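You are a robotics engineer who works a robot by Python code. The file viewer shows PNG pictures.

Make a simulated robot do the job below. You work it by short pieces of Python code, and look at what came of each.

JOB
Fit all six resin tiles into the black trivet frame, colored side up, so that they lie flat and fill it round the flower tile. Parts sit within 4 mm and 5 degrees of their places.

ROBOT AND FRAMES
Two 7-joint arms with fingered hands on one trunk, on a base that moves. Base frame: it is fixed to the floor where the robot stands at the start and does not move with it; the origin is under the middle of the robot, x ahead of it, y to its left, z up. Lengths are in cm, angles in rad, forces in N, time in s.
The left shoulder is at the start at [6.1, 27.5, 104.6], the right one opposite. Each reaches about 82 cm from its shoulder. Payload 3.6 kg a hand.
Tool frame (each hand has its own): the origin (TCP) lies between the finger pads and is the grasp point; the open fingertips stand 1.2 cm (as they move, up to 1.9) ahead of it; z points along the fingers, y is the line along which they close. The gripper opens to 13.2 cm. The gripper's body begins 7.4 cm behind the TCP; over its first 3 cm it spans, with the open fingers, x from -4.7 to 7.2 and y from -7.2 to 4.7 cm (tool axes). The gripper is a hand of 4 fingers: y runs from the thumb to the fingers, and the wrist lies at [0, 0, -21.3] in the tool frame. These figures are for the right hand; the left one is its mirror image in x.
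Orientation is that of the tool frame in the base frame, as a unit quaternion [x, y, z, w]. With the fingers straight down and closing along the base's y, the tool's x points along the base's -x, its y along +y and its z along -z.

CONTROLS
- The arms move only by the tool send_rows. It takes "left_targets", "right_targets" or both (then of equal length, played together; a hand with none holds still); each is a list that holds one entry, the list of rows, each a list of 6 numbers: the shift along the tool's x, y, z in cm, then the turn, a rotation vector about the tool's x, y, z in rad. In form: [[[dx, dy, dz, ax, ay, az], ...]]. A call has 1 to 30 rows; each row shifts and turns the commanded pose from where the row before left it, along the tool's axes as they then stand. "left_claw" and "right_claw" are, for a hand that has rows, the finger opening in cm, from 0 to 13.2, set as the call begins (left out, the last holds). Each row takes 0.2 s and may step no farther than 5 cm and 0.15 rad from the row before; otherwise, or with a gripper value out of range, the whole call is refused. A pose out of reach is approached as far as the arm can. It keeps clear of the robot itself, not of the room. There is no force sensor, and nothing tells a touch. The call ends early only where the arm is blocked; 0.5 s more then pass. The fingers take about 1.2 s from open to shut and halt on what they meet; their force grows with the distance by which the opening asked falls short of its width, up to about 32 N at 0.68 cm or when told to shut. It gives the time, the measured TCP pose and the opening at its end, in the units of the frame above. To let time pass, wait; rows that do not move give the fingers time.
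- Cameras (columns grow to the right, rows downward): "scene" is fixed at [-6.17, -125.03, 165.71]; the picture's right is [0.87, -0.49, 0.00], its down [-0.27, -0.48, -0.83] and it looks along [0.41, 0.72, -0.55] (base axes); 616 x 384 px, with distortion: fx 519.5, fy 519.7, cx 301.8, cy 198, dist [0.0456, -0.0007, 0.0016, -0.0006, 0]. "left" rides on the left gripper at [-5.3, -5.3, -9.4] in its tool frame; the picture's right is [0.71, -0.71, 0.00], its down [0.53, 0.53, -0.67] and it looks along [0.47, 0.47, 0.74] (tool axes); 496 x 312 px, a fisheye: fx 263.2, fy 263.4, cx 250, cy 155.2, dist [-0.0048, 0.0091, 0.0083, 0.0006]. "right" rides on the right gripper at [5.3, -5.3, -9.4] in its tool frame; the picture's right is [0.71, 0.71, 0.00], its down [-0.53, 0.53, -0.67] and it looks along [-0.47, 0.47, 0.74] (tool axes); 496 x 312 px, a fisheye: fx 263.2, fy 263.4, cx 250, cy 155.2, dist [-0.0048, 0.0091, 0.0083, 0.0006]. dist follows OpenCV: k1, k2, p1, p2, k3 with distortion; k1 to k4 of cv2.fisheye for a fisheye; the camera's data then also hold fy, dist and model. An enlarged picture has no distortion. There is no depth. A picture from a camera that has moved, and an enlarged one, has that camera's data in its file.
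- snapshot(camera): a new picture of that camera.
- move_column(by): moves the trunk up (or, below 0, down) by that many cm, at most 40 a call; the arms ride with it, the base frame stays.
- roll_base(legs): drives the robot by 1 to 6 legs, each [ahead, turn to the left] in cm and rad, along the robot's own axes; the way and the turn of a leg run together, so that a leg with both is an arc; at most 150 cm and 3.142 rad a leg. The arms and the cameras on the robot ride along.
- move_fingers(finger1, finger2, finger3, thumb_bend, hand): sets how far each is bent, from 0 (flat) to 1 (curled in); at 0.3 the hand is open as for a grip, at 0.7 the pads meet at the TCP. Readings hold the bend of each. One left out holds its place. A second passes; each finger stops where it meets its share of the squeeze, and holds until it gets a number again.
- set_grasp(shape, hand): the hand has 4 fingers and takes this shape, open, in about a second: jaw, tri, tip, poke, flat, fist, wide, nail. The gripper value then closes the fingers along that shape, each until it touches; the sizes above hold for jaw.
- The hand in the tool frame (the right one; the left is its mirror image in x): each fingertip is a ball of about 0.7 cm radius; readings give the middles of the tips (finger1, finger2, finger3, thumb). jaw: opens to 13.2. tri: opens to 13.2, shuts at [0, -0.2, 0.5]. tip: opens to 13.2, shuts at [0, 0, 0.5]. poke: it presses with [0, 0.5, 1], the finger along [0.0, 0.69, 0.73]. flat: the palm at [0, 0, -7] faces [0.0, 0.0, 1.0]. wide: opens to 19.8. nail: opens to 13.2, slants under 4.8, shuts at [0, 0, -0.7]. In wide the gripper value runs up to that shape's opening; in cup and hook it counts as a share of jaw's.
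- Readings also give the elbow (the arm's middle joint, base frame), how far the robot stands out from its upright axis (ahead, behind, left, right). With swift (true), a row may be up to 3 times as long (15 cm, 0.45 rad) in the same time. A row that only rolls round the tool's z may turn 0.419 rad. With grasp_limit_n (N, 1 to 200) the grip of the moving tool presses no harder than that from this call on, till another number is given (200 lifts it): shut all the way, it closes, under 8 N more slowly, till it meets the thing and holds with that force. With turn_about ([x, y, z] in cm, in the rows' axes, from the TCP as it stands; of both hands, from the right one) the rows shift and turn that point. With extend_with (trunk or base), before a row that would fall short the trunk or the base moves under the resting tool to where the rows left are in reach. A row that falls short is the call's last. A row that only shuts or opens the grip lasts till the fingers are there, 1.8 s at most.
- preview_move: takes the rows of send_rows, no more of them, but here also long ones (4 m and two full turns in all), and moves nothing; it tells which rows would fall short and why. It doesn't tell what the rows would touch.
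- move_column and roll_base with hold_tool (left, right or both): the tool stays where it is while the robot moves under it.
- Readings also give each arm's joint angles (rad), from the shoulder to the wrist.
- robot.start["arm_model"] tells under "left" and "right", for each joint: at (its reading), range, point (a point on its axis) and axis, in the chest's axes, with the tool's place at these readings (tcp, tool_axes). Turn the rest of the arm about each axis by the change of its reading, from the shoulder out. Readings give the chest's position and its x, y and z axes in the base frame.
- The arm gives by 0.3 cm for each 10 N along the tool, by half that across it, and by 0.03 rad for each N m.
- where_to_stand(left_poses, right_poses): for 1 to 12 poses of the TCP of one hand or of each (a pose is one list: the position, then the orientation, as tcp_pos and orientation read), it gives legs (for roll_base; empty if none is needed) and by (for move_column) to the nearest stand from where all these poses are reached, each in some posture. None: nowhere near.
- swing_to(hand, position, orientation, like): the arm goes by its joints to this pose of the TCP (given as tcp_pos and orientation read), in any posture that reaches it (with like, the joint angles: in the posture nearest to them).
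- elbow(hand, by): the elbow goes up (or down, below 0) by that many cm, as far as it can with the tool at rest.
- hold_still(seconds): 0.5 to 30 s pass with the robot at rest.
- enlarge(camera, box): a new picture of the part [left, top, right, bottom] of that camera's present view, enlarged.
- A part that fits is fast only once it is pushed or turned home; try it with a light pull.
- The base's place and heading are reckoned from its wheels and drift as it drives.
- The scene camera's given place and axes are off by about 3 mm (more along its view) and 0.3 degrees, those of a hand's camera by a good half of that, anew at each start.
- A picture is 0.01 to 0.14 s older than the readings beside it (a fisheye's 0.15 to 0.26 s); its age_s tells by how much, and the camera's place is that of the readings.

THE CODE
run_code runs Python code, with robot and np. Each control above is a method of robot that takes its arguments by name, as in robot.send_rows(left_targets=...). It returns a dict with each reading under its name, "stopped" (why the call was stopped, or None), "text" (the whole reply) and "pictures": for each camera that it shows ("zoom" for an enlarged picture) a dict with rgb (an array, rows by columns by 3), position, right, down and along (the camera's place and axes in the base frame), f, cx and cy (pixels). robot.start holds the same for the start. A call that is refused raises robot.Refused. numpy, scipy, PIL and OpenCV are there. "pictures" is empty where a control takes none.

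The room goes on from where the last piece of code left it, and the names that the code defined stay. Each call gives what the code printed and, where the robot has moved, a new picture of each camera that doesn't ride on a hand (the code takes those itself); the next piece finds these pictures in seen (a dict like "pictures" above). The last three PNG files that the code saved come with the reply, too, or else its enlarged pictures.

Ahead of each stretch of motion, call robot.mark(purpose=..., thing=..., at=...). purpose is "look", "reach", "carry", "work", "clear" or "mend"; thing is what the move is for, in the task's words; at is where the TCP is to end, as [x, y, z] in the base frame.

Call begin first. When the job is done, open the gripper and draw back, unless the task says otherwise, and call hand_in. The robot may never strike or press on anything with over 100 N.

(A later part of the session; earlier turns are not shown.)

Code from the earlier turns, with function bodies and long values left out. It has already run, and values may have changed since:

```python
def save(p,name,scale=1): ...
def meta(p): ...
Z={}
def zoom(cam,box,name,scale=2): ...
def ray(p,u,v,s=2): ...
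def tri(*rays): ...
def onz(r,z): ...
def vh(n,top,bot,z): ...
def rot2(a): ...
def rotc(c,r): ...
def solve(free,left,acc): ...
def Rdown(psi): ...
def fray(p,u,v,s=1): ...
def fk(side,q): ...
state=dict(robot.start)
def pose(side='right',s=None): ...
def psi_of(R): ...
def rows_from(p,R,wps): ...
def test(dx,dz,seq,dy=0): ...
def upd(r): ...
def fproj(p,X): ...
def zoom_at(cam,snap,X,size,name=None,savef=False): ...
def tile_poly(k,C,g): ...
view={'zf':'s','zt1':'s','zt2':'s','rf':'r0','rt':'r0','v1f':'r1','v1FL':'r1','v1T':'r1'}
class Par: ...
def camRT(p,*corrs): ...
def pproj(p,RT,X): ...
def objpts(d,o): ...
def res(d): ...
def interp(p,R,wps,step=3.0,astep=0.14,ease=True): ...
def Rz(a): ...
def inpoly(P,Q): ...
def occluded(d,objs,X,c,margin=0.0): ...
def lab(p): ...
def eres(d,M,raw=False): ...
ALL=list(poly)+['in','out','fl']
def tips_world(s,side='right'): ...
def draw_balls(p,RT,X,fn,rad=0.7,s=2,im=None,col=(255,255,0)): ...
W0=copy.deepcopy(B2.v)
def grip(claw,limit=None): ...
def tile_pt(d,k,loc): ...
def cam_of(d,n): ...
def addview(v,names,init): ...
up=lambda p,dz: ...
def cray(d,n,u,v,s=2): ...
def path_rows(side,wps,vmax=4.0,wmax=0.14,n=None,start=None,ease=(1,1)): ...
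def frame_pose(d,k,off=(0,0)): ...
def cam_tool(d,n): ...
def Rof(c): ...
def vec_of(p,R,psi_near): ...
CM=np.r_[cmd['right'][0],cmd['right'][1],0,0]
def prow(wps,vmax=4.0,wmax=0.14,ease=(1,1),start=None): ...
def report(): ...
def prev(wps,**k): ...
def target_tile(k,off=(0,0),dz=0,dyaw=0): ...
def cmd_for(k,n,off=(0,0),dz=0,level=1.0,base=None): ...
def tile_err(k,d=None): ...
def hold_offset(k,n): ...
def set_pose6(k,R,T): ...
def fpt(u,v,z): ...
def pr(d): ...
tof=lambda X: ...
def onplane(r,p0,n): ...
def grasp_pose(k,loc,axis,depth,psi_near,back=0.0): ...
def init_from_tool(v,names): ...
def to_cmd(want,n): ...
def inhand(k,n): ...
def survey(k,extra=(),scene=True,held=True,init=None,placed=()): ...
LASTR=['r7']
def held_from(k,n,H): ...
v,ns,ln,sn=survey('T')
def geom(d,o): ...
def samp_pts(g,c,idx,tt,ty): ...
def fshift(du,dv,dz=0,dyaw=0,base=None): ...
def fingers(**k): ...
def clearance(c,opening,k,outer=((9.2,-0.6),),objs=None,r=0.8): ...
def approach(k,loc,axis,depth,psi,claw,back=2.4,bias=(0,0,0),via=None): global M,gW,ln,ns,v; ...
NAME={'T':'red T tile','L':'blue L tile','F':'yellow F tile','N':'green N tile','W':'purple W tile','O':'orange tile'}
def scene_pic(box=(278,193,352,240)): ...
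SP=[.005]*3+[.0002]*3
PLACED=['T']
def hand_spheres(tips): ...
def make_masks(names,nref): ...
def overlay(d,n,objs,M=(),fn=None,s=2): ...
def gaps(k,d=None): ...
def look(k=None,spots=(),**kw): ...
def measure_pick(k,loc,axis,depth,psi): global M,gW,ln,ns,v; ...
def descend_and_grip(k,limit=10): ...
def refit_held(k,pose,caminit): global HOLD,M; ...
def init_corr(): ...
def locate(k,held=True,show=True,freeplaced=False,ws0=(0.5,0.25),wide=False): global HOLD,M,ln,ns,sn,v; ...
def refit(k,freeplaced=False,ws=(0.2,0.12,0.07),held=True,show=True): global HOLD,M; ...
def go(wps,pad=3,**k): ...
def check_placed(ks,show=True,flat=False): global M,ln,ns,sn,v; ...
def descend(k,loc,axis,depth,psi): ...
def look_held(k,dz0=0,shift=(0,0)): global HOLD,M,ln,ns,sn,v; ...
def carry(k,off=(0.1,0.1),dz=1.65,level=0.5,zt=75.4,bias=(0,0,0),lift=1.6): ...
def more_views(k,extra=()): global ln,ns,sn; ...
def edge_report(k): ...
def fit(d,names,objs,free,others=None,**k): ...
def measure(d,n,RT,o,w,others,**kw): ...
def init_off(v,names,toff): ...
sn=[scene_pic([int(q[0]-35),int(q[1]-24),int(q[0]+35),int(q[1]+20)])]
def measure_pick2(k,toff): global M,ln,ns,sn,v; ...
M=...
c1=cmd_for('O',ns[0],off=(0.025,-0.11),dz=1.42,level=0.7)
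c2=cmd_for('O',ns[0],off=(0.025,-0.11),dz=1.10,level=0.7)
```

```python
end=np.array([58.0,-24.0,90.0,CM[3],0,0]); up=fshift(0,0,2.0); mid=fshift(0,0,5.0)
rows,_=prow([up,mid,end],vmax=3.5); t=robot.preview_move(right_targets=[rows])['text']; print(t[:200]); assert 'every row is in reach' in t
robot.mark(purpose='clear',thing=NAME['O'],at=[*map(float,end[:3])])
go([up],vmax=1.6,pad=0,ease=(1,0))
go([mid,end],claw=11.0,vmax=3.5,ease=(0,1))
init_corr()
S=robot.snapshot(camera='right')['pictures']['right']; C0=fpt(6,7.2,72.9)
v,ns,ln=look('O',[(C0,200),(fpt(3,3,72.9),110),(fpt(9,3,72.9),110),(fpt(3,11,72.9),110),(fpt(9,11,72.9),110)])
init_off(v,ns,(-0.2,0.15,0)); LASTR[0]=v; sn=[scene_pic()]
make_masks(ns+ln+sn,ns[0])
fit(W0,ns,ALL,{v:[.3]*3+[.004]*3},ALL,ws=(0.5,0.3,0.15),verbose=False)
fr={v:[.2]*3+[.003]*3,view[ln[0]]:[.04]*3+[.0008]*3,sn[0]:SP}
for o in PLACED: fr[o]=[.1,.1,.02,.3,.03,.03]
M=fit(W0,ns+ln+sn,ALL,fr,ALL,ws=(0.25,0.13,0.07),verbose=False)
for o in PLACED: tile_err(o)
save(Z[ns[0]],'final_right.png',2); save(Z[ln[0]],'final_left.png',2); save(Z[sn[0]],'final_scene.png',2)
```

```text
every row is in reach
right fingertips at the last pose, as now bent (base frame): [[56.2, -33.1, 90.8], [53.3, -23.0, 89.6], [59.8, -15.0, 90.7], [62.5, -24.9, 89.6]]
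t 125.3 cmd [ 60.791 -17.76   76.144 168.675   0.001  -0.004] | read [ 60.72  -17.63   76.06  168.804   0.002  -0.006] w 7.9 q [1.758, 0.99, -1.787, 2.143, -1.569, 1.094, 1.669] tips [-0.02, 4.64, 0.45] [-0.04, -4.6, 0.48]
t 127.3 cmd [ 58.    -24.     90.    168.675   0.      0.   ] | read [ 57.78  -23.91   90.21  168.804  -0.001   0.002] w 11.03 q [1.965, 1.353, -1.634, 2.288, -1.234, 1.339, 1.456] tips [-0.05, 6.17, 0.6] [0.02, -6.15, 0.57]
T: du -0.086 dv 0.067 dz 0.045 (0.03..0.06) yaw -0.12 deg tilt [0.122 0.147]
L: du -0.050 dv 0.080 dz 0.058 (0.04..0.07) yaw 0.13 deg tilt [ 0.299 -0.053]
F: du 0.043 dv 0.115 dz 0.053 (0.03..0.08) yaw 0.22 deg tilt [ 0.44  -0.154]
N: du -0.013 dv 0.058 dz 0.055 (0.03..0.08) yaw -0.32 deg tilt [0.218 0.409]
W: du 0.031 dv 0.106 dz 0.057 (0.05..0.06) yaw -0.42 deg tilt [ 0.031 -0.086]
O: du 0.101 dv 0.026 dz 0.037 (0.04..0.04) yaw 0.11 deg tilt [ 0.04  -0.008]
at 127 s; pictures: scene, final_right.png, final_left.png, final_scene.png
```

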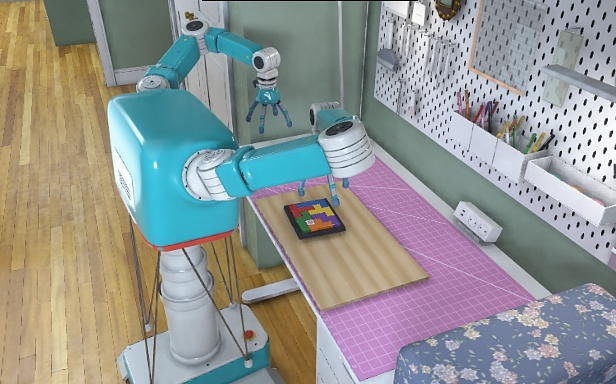

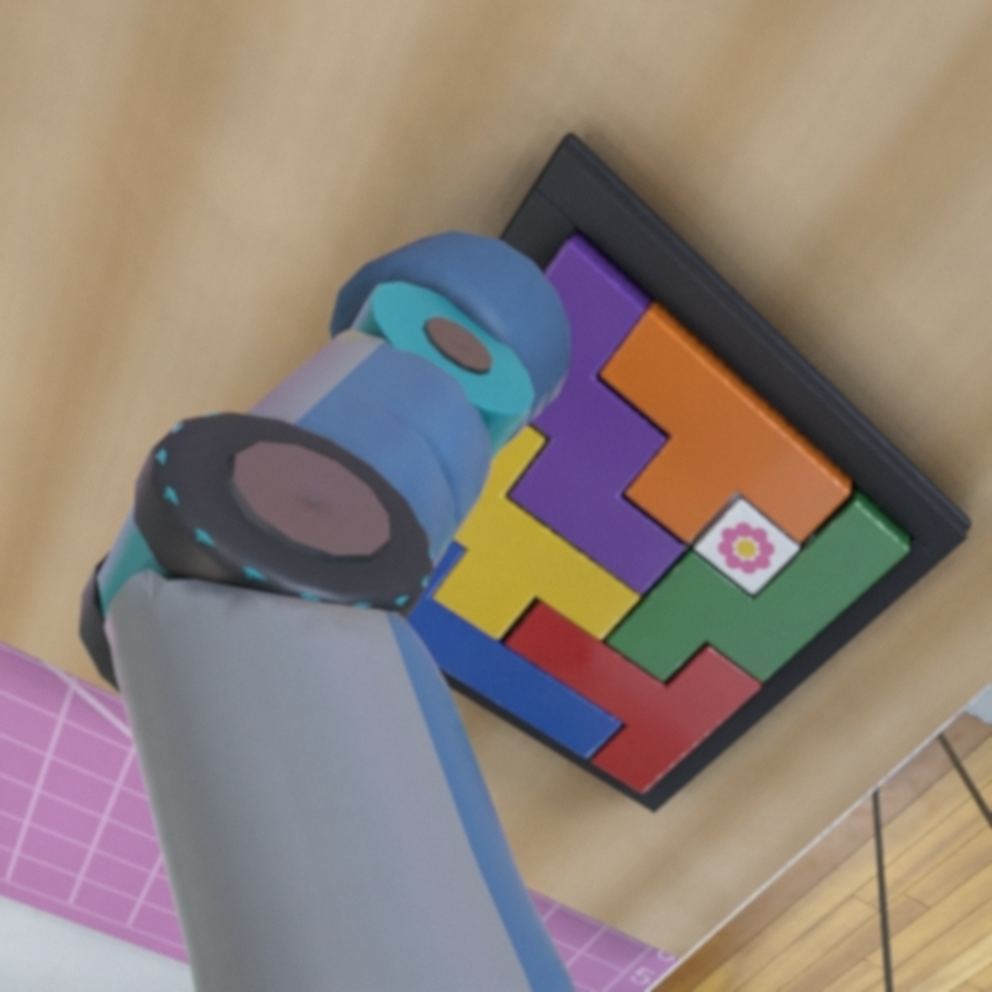

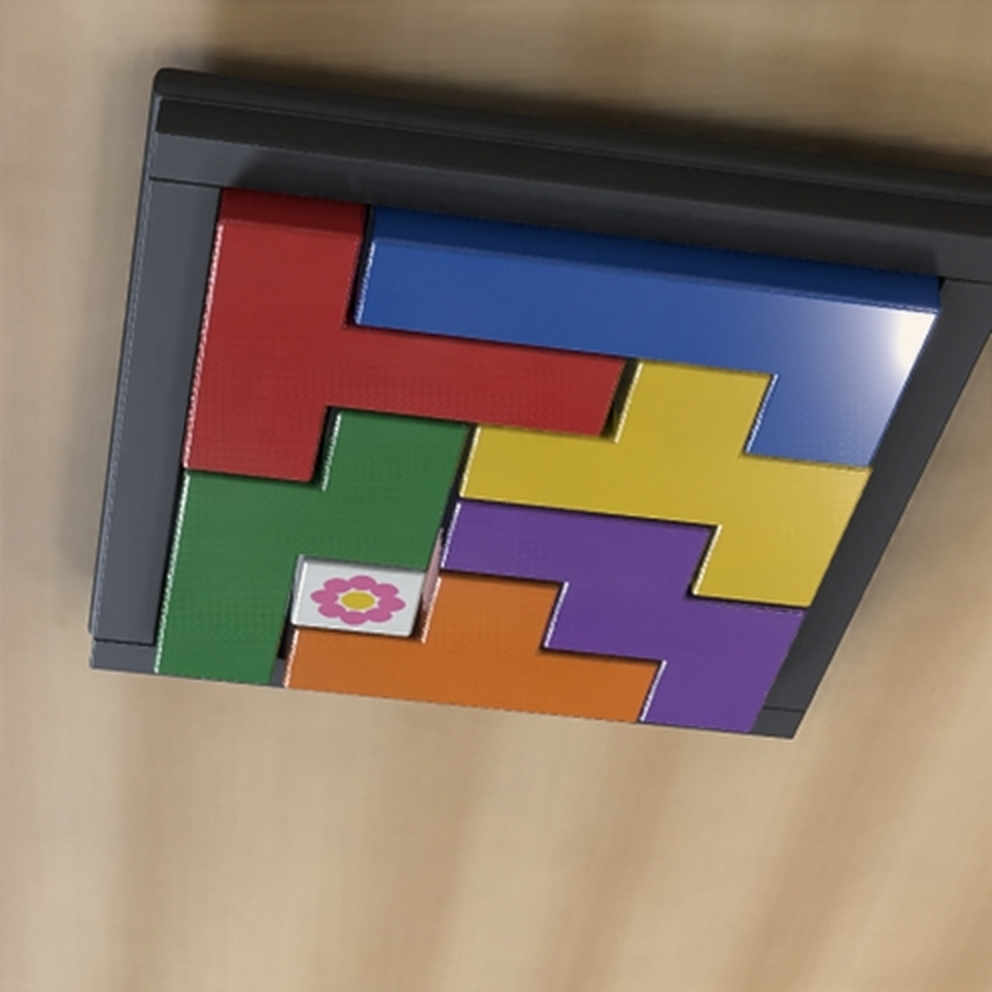

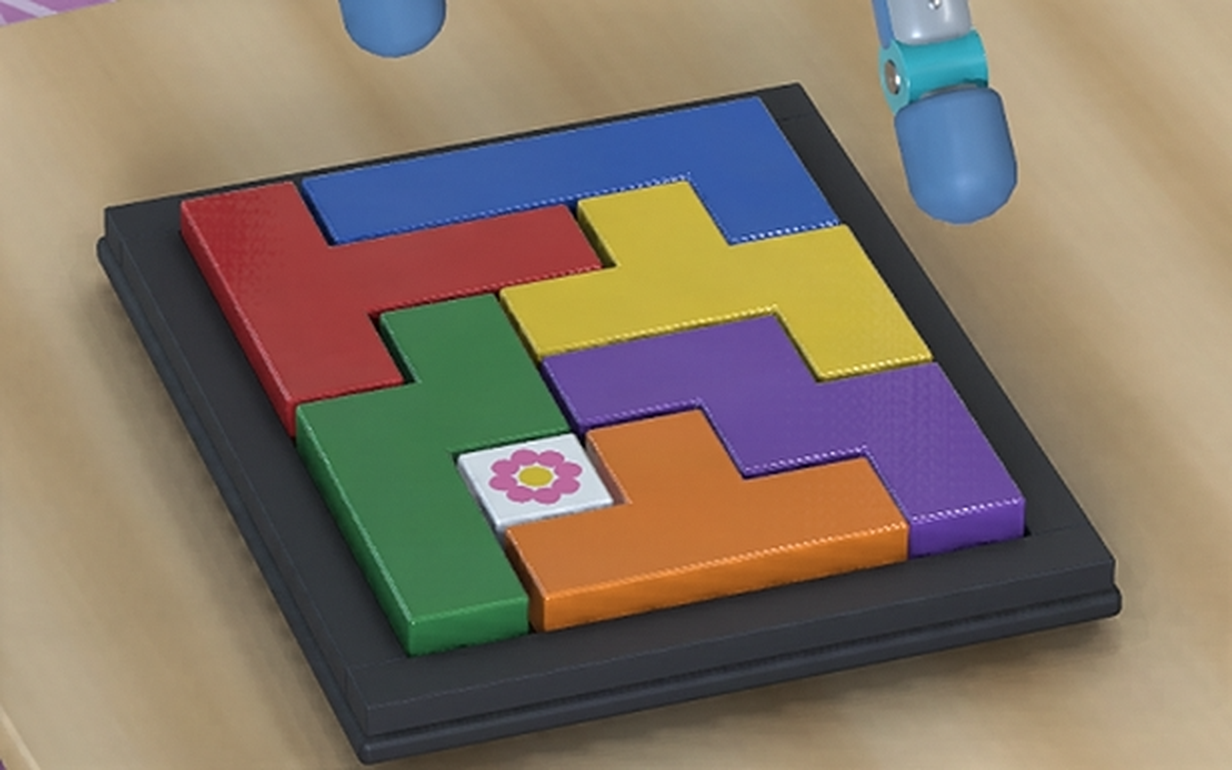

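Request:
hand_in()

```text
Handed in.
```

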